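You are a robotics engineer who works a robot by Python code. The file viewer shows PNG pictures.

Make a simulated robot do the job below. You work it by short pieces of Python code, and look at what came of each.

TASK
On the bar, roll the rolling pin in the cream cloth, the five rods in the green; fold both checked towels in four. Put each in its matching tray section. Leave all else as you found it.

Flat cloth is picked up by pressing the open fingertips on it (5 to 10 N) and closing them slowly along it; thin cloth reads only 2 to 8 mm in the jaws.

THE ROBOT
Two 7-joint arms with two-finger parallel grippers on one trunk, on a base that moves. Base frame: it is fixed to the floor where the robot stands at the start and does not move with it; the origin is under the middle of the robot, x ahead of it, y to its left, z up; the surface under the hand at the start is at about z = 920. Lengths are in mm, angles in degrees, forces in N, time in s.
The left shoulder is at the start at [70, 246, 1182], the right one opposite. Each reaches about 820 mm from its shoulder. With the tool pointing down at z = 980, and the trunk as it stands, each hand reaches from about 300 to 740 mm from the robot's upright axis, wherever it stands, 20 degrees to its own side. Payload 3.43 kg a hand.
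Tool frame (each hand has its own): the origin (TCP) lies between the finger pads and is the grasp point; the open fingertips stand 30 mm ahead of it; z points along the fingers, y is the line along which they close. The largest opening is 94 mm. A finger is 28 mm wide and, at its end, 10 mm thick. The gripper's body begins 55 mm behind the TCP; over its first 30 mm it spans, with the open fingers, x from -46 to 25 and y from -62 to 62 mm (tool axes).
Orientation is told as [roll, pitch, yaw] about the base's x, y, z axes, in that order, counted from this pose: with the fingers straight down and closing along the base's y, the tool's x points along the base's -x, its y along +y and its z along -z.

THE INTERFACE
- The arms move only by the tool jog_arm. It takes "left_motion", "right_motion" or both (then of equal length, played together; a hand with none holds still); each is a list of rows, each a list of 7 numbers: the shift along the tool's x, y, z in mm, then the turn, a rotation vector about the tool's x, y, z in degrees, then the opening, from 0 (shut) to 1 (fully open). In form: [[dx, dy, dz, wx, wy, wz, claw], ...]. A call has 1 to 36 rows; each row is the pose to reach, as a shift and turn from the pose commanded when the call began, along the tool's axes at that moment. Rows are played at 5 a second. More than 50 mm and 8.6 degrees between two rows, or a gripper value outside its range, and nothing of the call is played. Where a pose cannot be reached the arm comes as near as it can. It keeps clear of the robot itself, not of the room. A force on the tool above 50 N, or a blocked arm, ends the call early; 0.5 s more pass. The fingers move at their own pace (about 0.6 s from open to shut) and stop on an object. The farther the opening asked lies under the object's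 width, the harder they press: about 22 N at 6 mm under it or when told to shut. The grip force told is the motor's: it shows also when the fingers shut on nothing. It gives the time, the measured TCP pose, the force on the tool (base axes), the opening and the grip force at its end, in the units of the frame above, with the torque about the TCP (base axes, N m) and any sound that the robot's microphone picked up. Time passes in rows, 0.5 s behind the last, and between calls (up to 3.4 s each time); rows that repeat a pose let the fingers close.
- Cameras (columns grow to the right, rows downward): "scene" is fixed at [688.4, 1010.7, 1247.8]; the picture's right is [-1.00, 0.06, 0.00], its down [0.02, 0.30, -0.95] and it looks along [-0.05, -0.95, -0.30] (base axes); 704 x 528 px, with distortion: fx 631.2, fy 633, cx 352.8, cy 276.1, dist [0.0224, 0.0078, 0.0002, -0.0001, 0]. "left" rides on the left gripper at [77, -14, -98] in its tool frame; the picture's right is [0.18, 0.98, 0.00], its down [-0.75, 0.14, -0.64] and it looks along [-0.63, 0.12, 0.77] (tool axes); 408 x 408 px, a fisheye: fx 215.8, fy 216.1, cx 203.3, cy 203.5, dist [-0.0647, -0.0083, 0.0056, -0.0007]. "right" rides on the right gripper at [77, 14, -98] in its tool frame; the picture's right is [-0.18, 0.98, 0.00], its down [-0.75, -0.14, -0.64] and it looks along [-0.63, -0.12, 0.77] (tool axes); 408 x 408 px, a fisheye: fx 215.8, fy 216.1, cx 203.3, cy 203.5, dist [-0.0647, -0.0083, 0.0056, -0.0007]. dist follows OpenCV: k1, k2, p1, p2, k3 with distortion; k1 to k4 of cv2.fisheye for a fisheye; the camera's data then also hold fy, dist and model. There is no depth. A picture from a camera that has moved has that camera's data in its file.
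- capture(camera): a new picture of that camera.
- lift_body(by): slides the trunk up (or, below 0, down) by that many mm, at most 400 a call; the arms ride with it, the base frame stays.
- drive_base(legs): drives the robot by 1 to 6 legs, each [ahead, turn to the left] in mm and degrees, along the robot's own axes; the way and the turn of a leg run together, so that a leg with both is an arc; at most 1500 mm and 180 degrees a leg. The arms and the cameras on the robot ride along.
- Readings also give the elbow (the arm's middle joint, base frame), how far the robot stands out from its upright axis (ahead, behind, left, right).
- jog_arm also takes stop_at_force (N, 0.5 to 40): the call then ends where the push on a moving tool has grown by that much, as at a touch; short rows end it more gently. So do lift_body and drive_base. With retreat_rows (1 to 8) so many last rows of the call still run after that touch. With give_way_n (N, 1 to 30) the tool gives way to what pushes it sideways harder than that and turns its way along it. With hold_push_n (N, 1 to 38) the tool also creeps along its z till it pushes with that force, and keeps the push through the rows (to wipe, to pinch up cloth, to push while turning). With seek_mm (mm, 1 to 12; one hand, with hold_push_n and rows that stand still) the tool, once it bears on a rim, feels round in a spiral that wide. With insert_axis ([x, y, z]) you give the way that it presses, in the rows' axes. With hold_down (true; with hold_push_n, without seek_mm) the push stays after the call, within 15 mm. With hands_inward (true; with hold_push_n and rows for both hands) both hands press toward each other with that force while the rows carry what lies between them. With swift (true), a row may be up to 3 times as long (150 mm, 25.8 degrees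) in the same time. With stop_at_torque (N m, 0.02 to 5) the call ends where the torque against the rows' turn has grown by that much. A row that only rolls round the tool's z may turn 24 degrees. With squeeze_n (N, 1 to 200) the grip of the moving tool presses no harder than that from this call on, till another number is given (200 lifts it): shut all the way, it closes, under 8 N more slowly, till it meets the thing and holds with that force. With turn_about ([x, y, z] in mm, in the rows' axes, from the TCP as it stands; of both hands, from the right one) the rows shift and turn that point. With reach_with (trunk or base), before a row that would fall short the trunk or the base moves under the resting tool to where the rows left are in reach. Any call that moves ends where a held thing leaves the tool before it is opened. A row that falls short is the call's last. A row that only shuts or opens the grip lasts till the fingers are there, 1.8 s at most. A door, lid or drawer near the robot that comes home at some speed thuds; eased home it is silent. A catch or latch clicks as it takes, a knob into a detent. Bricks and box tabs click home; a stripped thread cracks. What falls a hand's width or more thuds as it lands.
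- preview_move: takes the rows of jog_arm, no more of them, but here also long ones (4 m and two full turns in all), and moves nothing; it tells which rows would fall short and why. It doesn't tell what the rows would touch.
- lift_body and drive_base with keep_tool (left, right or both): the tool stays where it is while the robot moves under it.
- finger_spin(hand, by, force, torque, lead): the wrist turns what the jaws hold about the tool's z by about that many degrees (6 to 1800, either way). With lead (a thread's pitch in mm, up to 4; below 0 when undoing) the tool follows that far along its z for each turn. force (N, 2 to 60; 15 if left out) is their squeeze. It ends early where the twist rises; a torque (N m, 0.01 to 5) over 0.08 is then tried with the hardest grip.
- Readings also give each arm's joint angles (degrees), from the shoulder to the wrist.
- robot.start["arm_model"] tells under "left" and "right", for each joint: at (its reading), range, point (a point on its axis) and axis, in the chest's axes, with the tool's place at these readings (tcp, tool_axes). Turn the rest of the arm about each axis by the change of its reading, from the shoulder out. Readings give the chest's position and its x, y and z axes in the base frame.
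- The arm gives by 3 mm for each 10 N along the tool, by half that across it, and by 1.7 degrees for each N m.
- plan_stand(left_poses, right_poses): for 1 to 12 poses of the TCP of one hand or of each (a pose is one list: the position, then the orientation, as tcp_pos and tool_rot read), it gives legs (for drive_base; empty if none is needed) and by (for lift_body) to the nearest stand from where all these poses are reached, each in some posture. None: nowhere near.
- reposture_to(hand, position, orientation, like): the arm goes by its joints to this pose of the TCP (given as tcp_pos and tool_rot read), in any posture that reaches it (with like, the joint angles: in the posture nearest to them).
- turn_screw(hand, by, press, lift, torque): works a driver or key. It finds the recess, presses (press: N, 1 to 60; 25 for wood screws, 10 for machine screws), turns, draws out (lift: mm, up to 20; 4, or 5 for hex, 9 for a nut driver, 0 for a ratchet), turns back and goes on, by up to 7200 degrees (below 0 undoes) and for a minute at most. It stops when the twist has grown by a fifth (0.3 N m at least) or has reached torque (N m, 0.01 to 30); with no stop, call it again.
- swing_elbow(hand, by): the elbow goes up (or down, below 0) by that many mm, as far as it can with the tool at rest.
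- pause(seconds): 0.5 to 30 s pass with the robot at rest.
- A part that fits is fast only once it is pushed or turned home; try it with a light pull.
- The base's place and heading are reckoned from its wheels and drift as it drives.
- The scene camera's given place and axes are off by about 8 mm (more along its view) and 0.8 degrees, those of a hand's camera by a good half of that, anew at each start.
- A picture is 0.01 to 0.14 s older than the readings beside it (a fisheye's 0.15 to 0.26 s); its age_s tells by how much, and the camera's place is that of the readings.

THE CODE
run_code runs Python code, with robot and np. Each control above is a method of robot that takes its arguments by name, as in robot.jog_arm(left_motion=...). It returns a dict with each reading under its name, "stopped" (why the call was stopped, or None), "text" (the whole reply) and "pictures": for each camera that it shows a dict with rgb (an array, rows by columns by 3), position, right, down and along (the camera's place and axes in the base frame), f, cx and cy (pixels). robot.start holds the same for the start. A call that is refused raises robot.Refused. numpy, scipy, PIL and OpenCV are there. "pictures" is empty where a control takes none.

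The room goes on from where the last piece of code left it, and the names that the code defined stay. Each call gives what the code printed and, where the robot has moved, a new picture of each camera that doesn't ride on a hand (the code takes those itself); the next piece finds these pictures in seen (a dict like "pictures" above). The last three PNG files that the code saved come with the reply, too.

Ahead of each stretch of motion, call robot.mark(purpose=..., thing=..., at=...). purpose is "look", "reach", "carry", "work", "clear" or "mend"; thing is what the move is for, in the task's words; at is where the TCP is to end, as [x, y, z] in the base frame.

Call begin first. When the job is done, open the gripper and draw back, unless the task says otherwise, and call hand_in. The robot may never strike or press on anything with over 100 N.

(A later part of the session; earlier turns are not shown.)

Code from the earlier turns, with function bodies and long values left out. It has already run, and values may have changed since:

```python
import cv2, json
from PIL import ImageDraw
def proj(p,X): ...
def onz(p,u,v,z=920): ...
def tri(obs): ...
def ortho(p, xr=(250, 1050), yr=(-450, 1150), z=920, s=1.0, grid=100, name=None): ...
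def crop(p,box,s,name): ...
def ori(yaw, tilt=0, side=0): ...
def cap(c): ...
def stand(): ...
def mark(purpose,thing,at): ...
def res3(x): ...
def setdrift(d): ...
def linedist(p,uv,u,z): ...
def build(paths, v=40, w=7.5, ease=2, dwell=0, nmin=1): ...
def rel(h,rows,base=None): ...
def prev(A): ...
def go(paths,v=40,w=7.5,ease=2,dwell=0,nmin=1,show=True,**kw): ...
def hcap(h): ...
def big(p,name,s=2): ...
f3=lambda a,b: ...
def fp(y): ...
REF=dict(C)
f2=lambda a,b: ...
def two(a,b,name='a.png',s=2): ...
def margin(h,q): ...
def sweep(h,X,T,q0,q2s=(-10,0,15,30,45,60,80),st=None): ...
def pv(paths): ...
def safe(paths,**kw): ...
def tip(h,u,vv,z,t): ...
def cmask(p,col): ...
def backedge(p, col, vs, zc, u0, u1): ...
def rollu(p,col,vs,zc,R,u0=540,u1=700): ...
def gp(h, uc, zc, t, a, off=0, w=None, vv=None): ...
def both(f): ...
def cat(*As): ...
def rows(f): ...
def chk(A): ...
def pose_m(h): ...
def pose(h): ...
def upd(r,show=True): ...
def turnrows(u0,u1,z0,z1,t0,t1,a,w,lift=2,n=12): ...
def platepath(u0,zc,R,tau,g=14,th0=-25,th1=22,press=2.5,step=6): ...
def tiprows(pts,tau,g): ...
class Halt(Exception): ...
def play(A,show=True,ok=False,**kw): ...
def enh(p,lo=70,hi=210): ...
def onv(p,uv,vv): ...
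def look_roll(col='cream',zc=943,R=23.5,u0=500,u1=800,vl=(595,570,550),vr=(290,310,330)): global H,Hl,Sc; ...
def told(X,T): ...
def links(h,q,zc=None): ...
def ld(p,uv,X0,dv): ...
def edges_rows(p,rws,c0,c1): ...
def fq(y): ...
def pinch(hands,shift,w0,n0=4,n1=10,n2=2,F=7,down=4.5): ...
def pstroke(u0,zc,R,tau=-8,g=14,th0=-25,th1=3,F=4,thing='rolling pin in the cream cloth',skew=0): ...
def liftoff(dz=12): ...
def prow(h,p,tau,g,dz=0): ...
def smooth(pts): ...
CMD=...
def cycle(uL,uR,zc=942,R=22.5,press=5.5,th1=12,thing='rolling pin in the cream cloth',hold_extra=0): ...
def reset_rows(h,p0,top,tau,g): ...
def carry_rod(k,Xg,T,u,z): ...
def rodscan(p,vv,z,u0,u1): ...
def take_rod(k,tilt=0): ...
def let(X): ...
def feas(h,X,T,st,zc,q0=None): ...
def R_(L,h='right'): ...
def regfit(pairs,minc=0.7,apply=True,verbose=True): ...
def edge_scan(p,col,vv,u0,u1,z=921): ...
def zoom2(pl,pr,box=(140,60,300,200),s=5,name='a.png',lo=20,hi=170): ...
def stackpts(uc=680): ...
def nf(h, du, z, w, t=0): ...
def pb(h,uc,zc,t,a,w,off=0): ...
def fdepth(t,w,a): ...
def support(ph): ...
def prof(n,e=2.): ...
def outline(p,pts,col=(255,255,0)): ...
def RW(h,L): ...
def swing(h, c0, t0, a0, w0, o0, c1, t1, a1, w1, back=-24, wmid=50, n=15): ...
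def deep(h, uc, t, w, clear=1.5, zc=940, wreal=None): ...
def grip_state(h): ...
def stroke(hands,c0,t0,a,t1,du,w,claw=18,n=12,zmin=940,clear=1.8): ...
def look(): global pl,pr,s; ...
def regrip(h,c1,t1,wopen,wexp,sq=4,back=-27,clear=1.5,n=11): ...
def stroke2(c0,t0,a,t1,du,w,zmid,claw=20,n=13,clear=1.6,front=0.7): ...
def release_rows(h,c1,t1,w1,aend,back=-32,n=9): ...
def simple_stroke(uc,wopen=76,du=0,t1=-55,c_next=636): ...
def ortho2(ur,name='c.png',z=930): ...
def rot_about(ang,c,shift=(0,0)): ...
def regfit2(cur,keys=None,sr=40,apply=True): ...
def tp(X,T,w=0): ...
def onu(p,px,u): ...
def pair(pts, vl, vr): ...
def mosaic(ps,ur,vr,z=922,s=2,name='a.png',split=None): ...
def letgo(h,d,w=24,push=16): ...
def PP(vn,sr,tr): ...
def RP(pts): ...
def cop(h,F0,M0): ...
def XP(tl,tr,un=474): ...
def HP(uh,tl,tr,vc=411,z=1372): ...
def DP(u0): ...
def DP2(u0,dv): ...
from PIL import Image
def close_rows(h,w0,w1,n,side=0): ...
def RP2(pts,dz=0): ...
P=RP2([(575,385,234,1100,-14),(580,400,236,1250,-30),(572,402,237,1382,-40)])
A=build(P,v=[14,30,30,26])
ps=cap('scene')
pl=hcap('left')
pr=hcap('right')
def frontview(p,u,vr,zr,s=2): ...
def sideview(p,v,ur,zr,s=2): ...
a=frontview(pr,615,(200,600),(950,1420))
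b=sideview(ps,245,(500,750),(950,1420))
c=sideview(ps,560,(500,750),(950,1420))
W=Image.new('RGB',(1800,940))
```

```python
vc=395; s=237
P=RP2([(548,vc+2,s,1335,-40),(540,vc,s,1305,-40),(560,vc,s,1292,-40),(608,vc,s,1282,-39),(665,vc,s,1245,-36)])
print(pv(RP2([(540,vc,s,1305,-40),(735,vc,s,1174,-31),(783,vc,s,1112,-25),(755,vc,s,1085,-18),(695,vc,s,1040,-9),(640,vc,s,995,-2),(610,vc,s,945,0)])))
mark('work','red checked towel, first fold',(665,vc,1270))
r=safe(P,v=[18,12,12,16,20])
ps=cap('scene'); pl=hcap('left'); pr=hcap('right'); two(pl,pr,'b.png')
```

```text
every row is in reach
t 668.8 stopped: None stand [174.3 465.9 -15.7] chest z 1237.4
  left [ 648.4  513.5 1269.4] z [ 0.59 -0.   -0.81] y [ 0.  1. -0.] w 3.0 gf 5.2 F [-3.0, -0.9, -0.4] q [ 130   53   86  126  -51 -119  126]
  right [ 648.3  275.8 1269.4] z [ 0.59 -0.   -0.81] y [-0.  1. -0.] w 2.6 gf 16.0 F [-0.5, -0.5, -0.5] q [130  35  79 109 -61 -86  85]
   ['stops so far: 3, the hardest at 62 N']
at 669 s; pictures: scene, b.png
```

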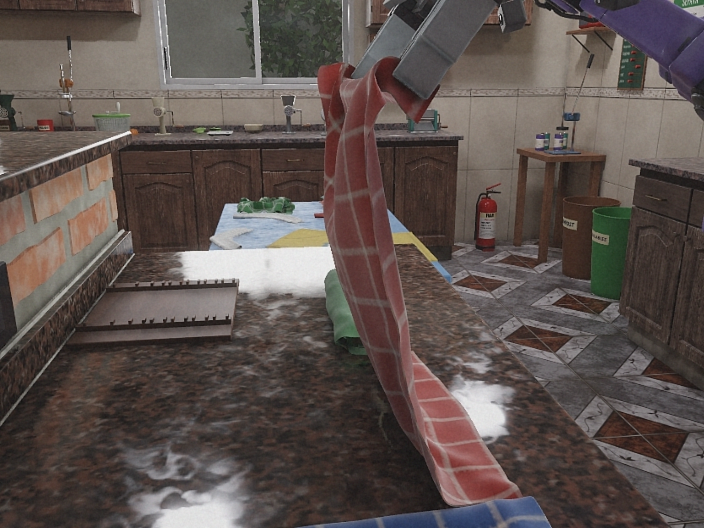

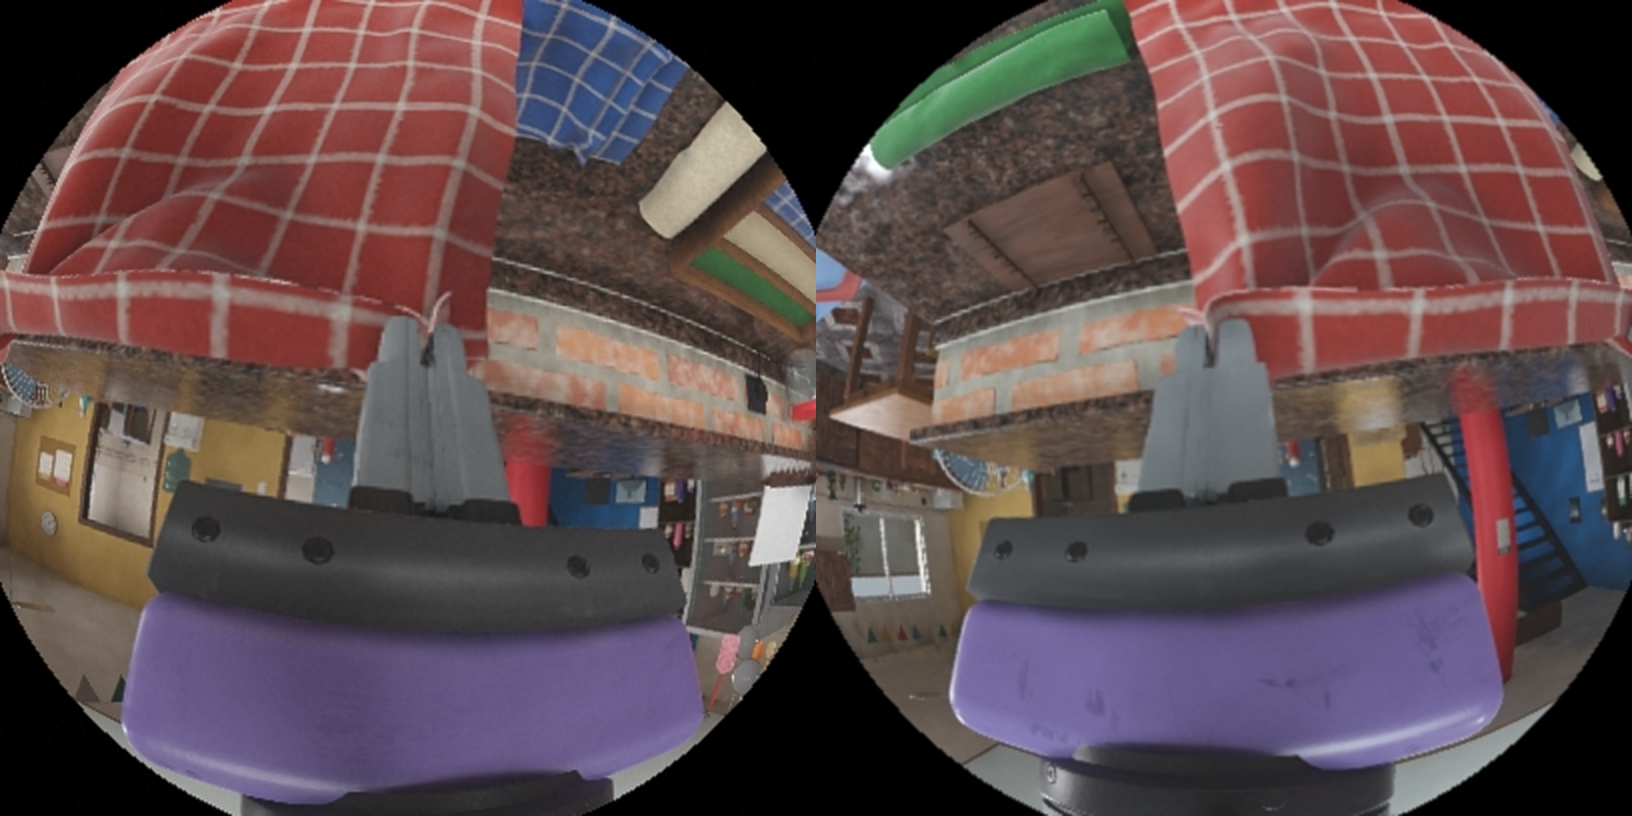

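```python
crop(ps,(360,320,560,528),5,'c.png')
for q in [(414,352),(440,385),(480,440),(520,490),(445,503)]: print(q,np.round(onz(ps,*q,922)))
```

```text
(414, 352) [592. 237. 922.]
(440, 385) [583. 329. 922.]
(480, 440) [575. 445. 922.]
(520, 490) [567. 524. 922.]
(445, 503) [634. 532. 922.]
at 669 s; pictures: c.png
```

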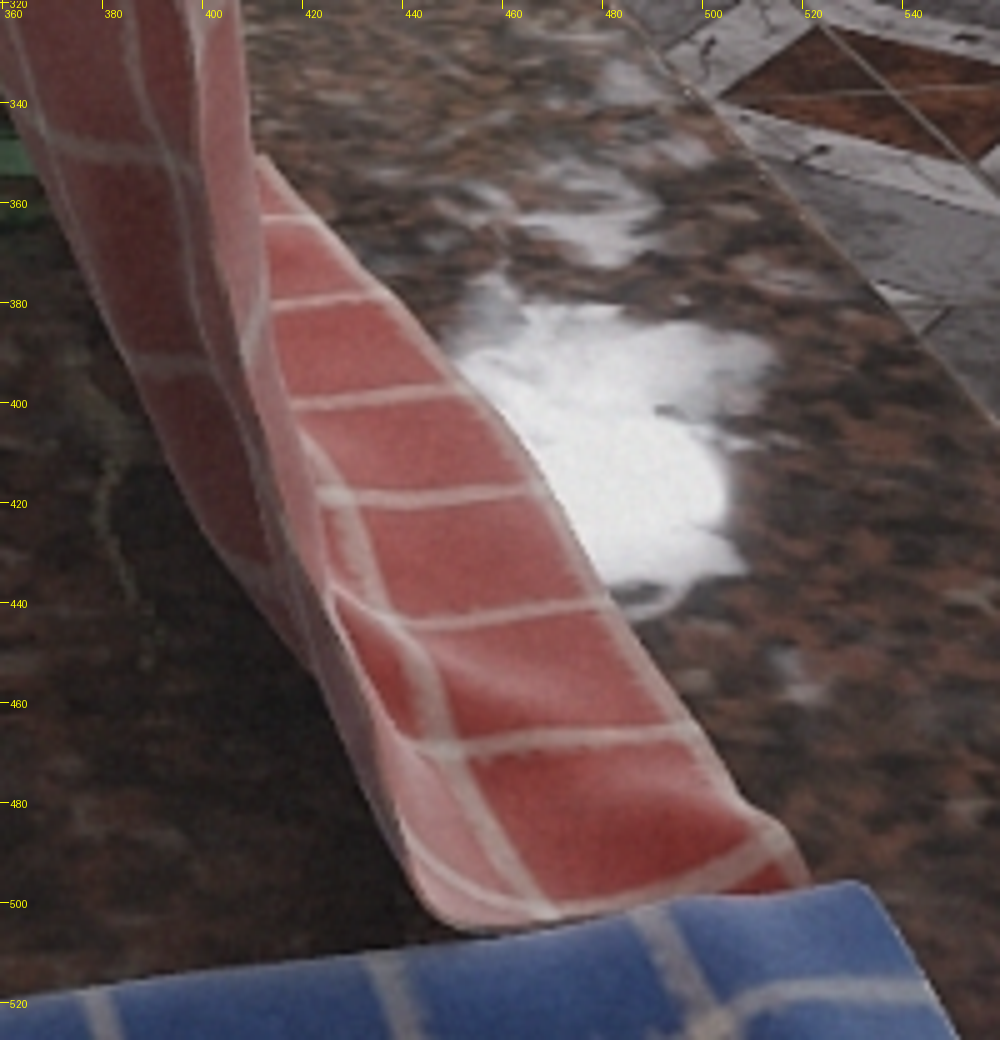

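```python
P=RP2([(728,vc,s,1174,-31),(775,vc,s,1114,-25),(748,vc,s,1085,-18),(690,vc,s,1042,-9),(640,vc,s,1000,-2)])
mark('work','red checked towel, first fold',(640,vc,1030))
r=safe(P,v=[22,20,14,20,18])
ps=cap('scene'); pl=hcap('left'); pr=hcap('right'); two(pl,pr,'b.png')
a=ortho(pl,(520,720),(420,620),z=922,s=4,grid=20); b=ortho(pr,(520,720),(180,380),z=922,s=4,grid=20)
W=Image.new('RGB',(1600,800)); W.paste(a,(0,0)); W.paste(b,(800,0)); W.save('a.png')
```

```text
t 673.3 stopped: None stand [174.3 465.9 -15.7] chest z 1236.8
  left [ 640.   513.7 1030.7] z [ 0.04  0.   -1.  ] y [0. 1. 0.] w 3.0 gf 4.9 F [-0.1, -1.7, 1.2] q [  99   54   77  120  -60 -100  112]
  right [ 639.5  276.6 1029.5] z [ 0.04 -0.01 -1.  ] y [-0.    1.   -0.01] w 2.6 gf 15.9 F [0.4, 0.3, 0.1] q [107  24  68  96 -53 -86  77]
   ['stops so far: 3, the hardest at 62 N']
at 673 s; pictures: scene, b.png, a.png
```

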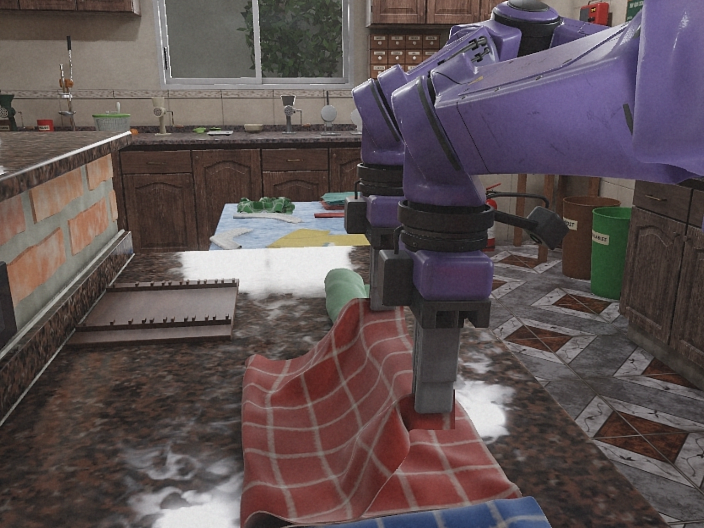

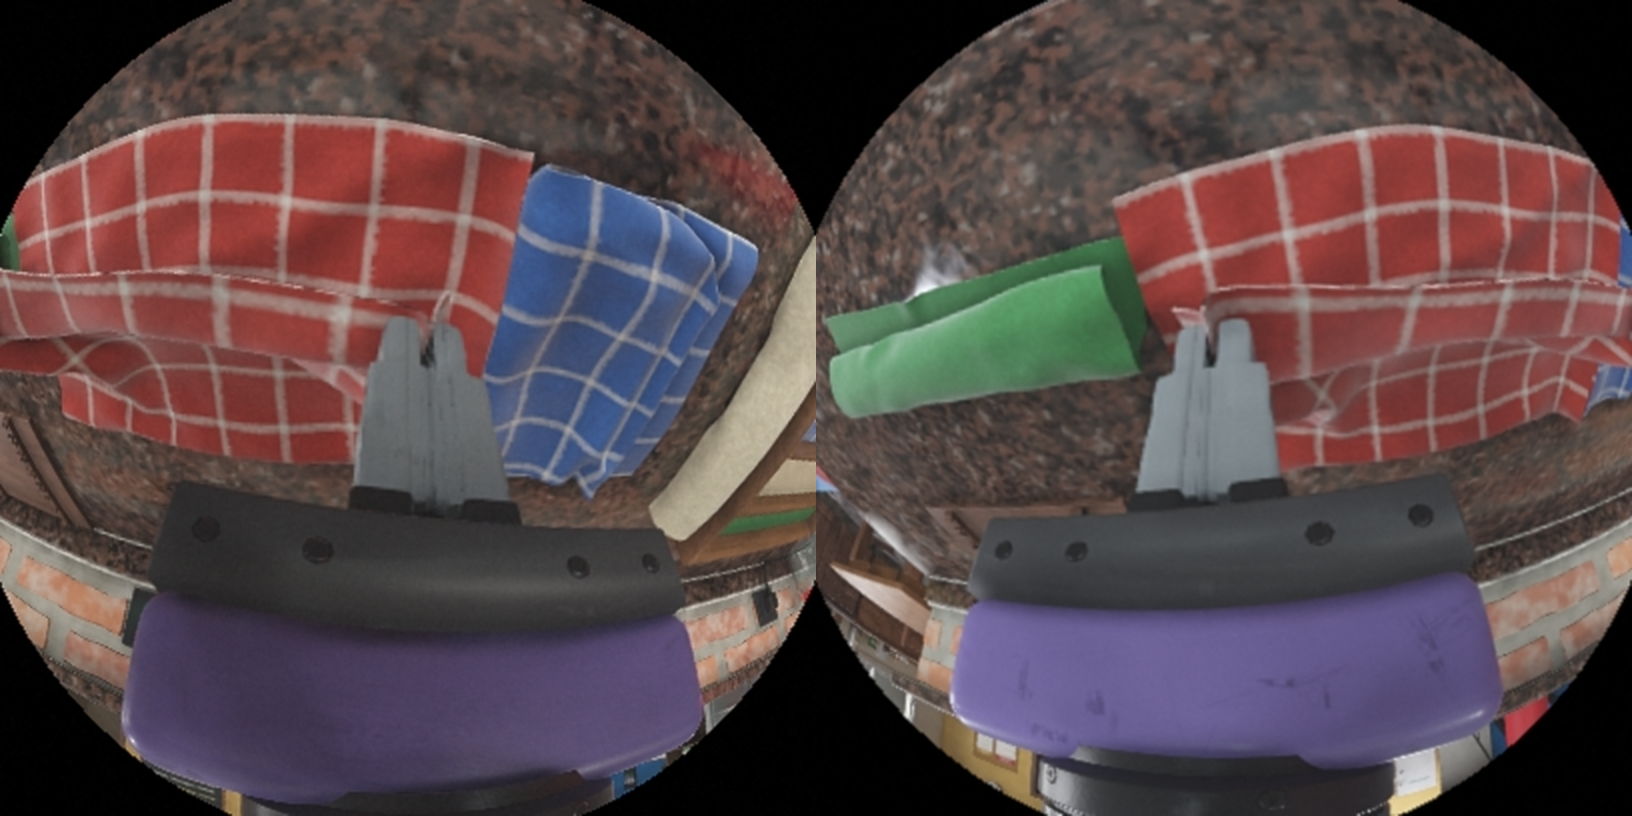

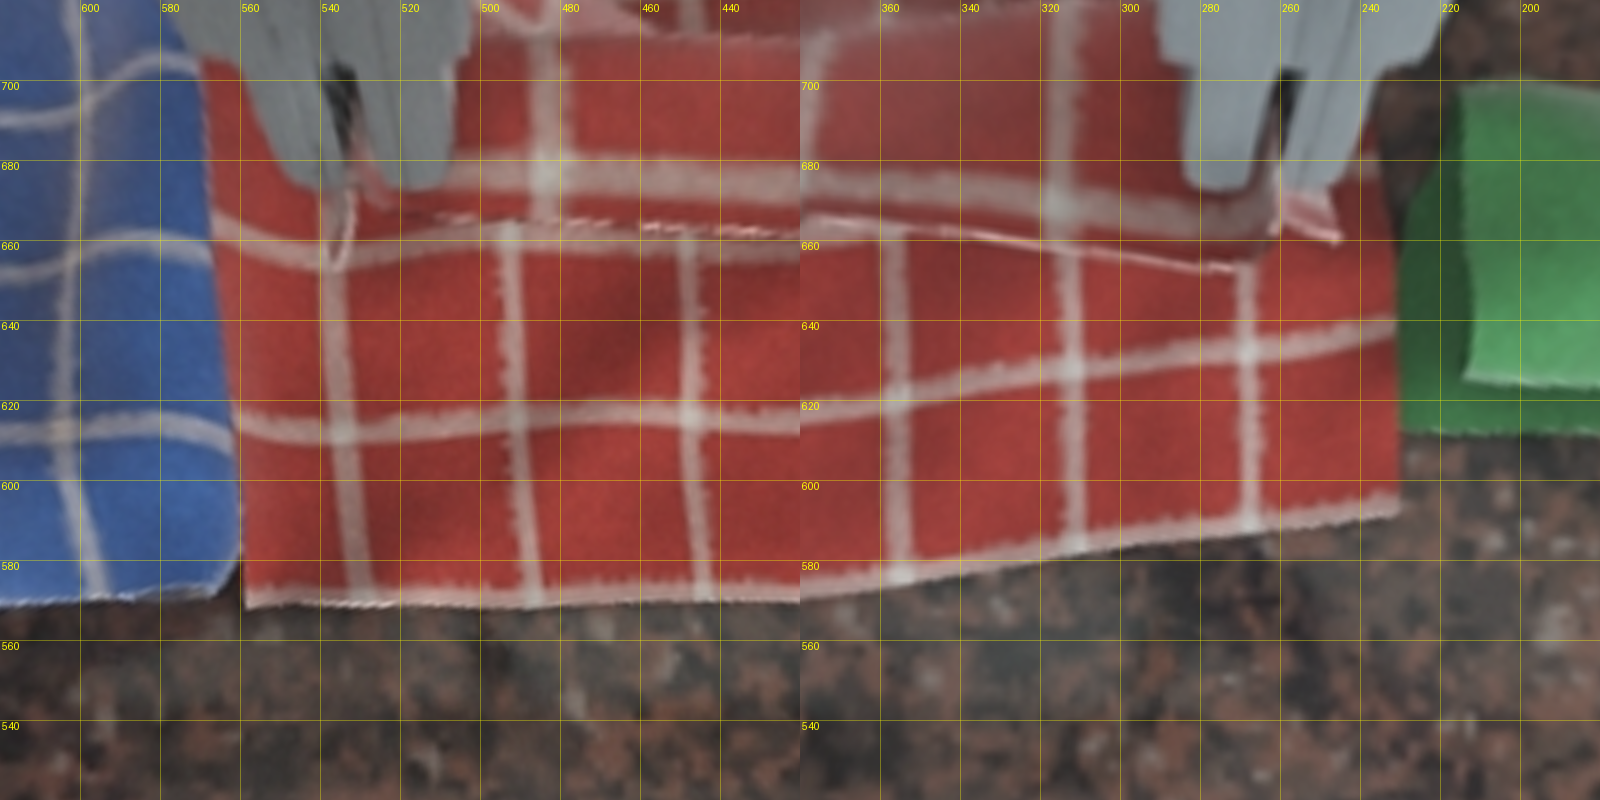

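```python
mark('work','red checked towel, first fold',(607,277,975))
r=safe({'left':[tp((603,513,968),ori(3),0),tp((587,512,945),ori(4),0)],'right':[tp((617,277,968),ori(3),0),tp((607,277,945),ori(4),0)]},v=14)
ps=cap('scene'); pl=hcap('left'); pr=hcap('right'); two(pl,pr,'b.png')
a=ortho(pl,(520,720),(420,620),z=922,s=4,grid=20); b=ortho(pr,(520,720),(180,380),z=922,s=4,grid=20)
W=Image.new('RGB',(1600,800)); W.paste(a,(0,0)); W.paste(b,(800,0)); W.save('a.png')
```

```text
t 675.5 stopped: None stand [174.3 465.9 -15.7] chest z 1240.1
  left [587.3 511.8 974.4] z [-0. -0. -1.] y [-0.07  1.    0.  ] w 3.0 gf 5.1 F [0.2, -0.9, 1.4] q [ 92  54  74 127 -70 -93 121]
  right [606.9 277.1 975. ] z [-0.  0. -1.] y [-0.06  1.    0.  ] w 2.6 gf 14.9 F [0.0, 0.3, -0.1] q [102  26  65 101 -60 -81  75]
   ['stops so far: 3, the hardest at 62 N']
at 676 s; pictures: scene, b.png, a.png
```

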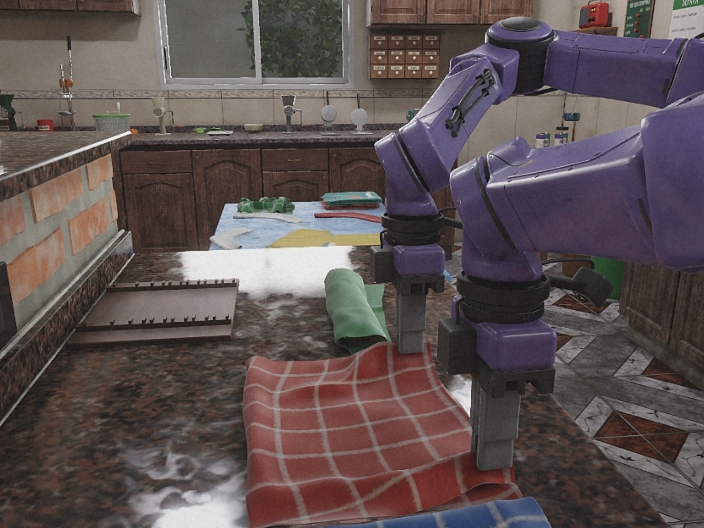

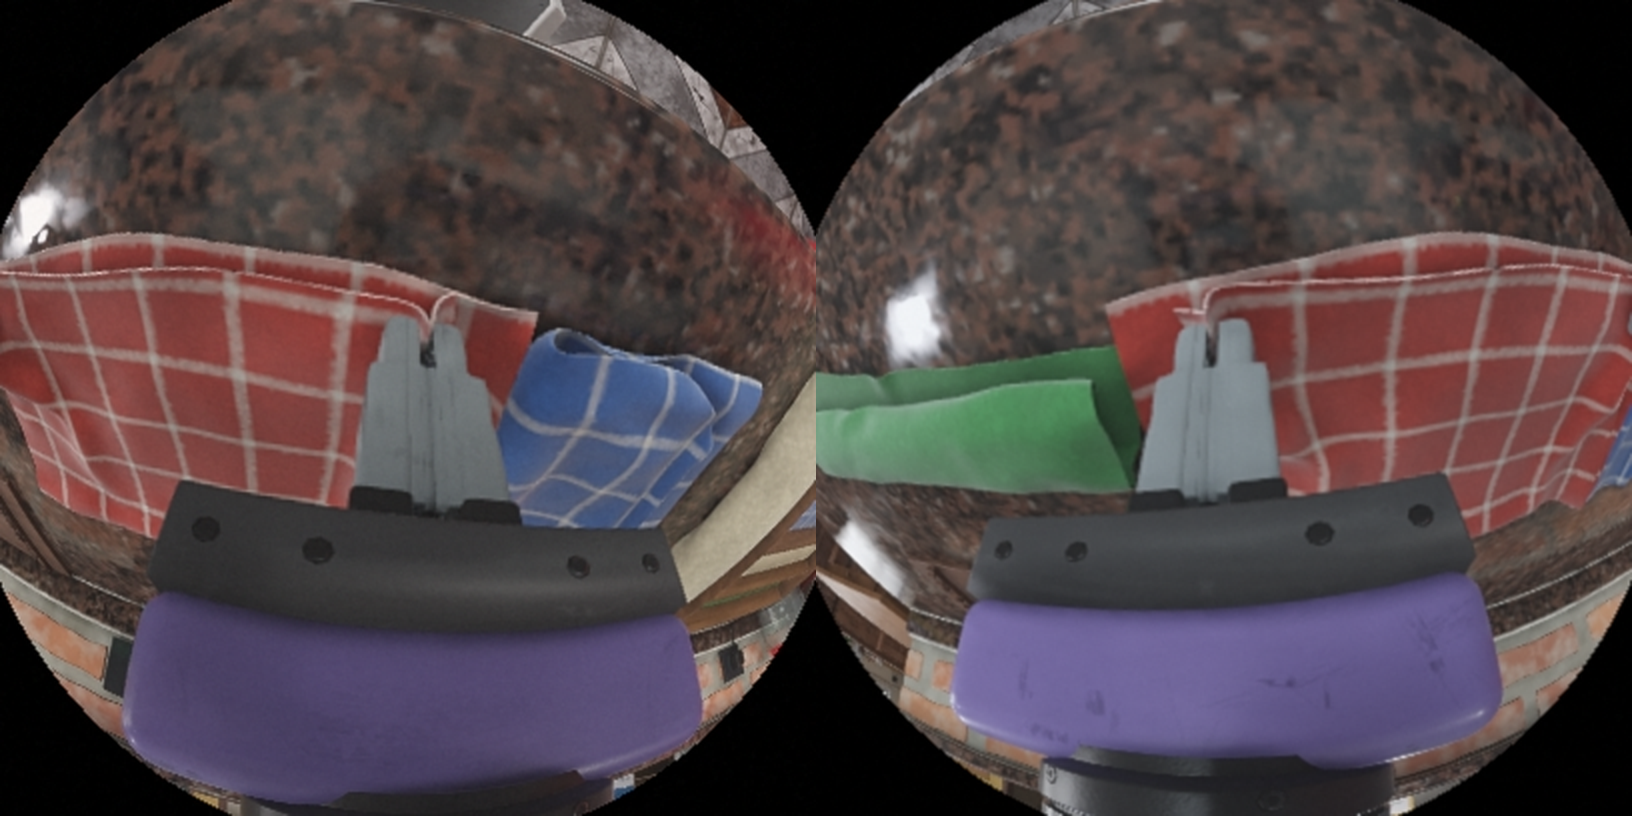

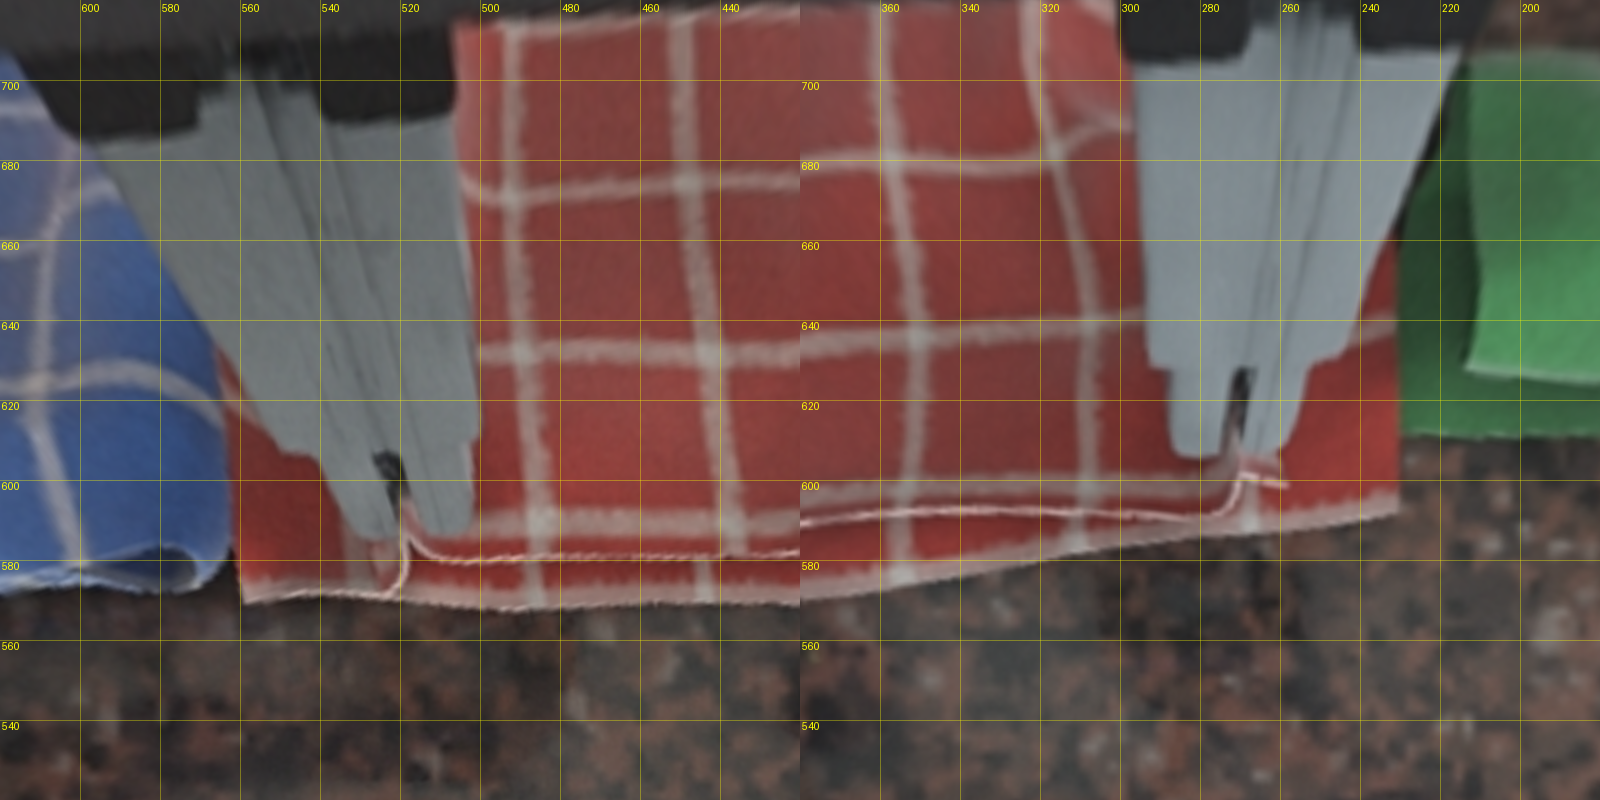

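```python
mark('clear','red checked towel',(610,262,1070))
r=safe({'left':[tp((587,520,947),ori(4),20),tp((587,532,955),ori(4),46),tp((600,525,1040),ori(4),46)],
        'right':[tp((607,269,947),ori(4),20),tp((607,257,955),ori(4),46),tp((600,262,1040),ori(4),60)]},v=[5,8,30])
ps=cap('scene'); pl=hcap('left'); pr=hcap('right'); two(pl,pr,'b.png')
mosaic([pl,pr,ps],(520,850),(150,650),z=924,s=2,name='a.png')
```

```text
t 677.8 stopped: None stand [174.3 465.9 -15.7] chest z 1238.0
  left [ 599.4  525.2 1070.3] z [ 0. -0. -1.] y [-0.07  1.   -0.  ] w 46.0 gf 0.0 F [-1.0, -0.9, 0.4] q [ 106   58   77  128  -50 -103  121]
  right [ 600.1  261.4 1070.4] z [-0.  0. -1.] y [-0.07  1.    0.  ] w 58.6 gf 0.0 F [0.3, -0.3, -0.5] q [112  31  69 105 -46 -92  75]
   ['stops so far: 3, the hardest at 62 N']
at 678 s; pictures: scene, b.png, a.png
```

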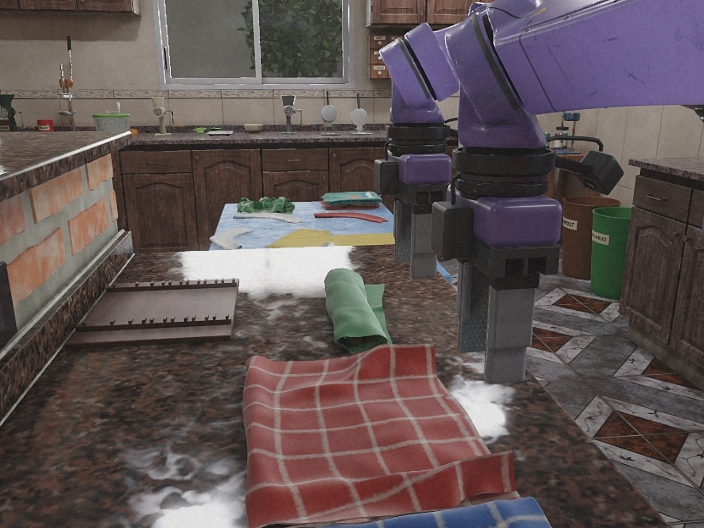

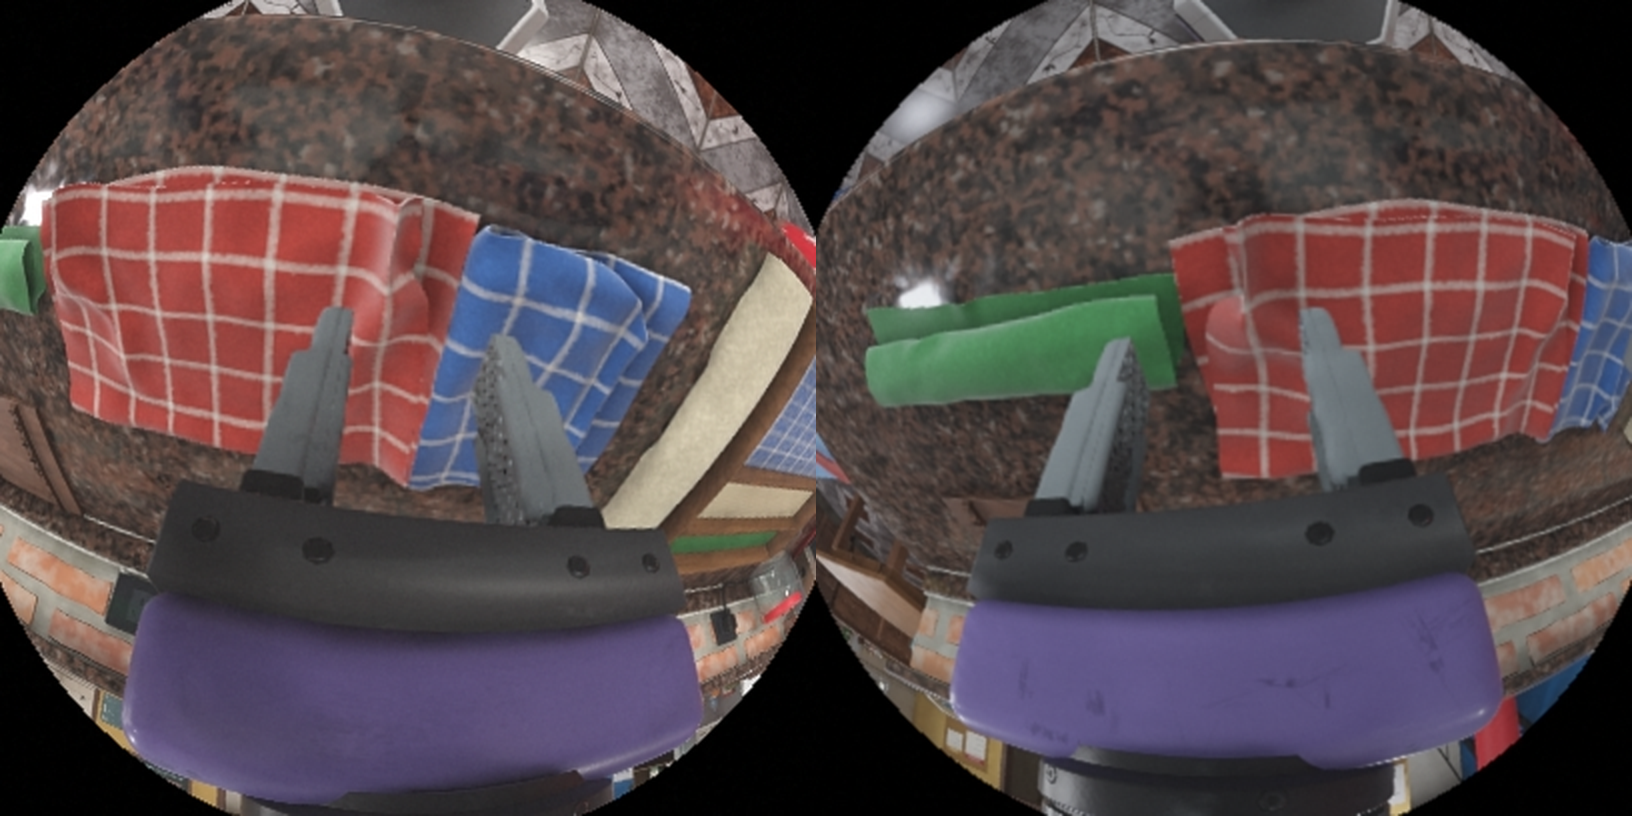

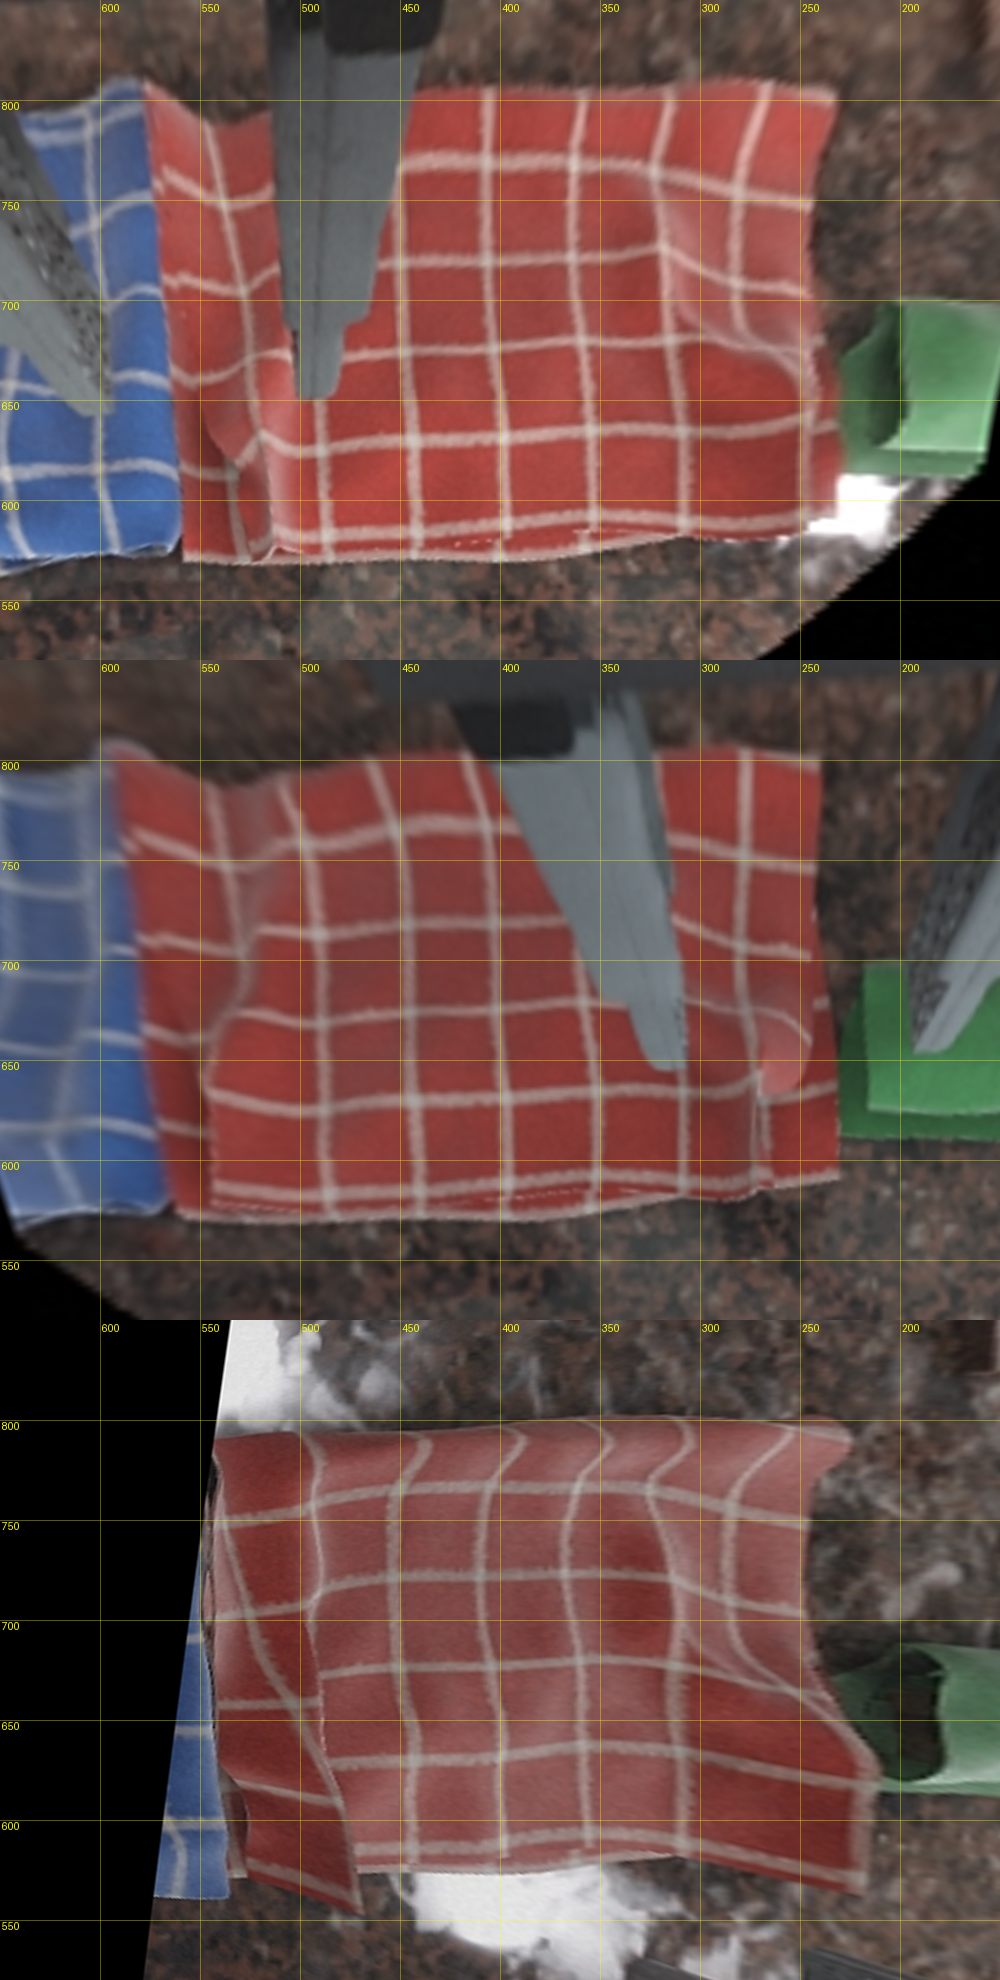

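```python
st0=stand()
for hd in(-22,-27,-32):
    st=(st0[0],st0[1],hd); out=[]
    for h,X,T in [('left',(788,275,921),ori(0)),('left',(788,275,921),ori(15)),('left',(780,280,1080),ori(0,-10)),('left',(770,370,1260),ori(0,-25)),('left',(770,540,1080),ori(0,-10)),('left',(765,385,940),ori(0)),
                  ('right',(660,265,935),ori(0,-20,45)),('right',(620,265,935),ori(0,-10,50)),('right',(640,265,960),ori(0,-40,55)),('right',(580,370,1260),ori(0,-25,15)),('right',(580,540,1080),ori(0,-10,30)),('right',(572,385,940),ori(0,0,45))]:
        e,q=feas(h,tp(X,T)[0],T,st,1238); out.append(round(e,1))
    print(hd,out)
print(list(REF.keys()))
```

```text
-22 [np.float64(0.0), np.float64(0.0), np.float64(0.0), np.float64(0.0), np.float64(0.0), np.float64(0.0), np.float64(0.0), np.float64(0.0), np.float64(0.0), np.float64(0.0), np.float64(0.0), np.float64(0.0)]
-27 [np.float64(0.0), np.float64(0.0), np.float64(0.0), np.float64(0.0), np.float64(0.0), np.float64(0.0), np.float64(0.0), np.float64(0.0), np.float64(0.0), np.float64(0.0), np.float64(0.0), np.float64(0.0)]
-32 [np.float64(0.0), np.float64(0.0), np.float64(0.0), np.float64(0.0), np.float64(0.0), np.float64(0.0), np.float64(0.0), np.float64(0.0), np.float64(0.0), np.float64(0.0), np.float64(0.0), np.float64(0.0)]
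['L0', 'R0', 'S', 'L1', 'R1', 'L2', 'R2', 'H2', 'L3', 'R3', 'L4', 'R4', 'L5', 'R5', 'L6', 'L7', 'R7']
at 678 s; pictures: none, as the robot has not moved
```

```python
mark('reach','red checked towel, right fold corner',(602,440,1070))
r=robot.drive_base(legs=[[0,-11.6]]); upd(r); CMD['left']=None; CMD['right']=None
rot_about(0.45,stand())
pl=hcap('left'); pr=hcap('right'); ps=cap('scene')
regfit2([pl,pr],['L2','R2','L3','R3','L4','R4','L5','R5','L7','R7'])
pl=hcap('left'); pr=hcap('right'); two(pl,pr,'b.png')
mosaic([pl,pr,ps],(520,850),(150,650),z=924,s=2,name='a.png'); upd(r)
```

```text
t 679.7 stopped: None stand [173.6 461.3 -28. ] chest z 1238.0
  left [ 603.1  436.4 1069.9] z [ 0. -0. -1.] y [ 0.14  0.99 -0.  ] w 46.0 gf 0.0 F [-0.4, -0.6, 0.5] q [ 107   58   77  128  -50 -103  121]
  right [ 549.   178.  1069.9] z [ 0.  0. -1.] y [0.13 0.99 0.  ] w 58.6 gf 0.0 F [0.0, 0.3, -0.2] q [112  31  69 105 -46 -92  75]
   ['stops so far: 3, the hardest at 62 N']
L2 left 9 [-3.1  1.8] [598. 730.]
R4 right 30 [1.3 5.2] [ 521. -129.]
L5 left 7 [-1.7  2.9] [534. 654.]
R5 left 7 [-1.1  2.9] [650. 475.]
R5 right 3 [-0.4 -0.6] [556. 302.]
L7 left 4 [-1.4  4.1] [600. 764.]
corr [-0.78 -2.16 -0.28] res med [0.46 1.05] 60
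drift [30.16 -7.73  1.35] [175.1 458.3 -27.9]
t 679.7 stopped: None stand [175.1 458.3 -27.9] chest z 1238.0
  left [ 604.6  434.7 1069.9] z [ 0. -0. -1.] y [ 0.14  0.99 -0.  ] w 46.0 gf 0.0 F [-0.4, -0.6, 0.5] q [ 107   58   77  128  -50 -103  121]
  right [ 551.3  176.2 1069.9] z [ 0.  0. -1.] y [0.13 0.99 0.  ] w 58.6 gf 0.0 F [0.0, 0.3, -0.2] q [112  31  69 105 -46 -92  75]
   ['stops so far: 3, the hardest at 62 N']
at 680 s; pictures: scene, b.png, a.png
```

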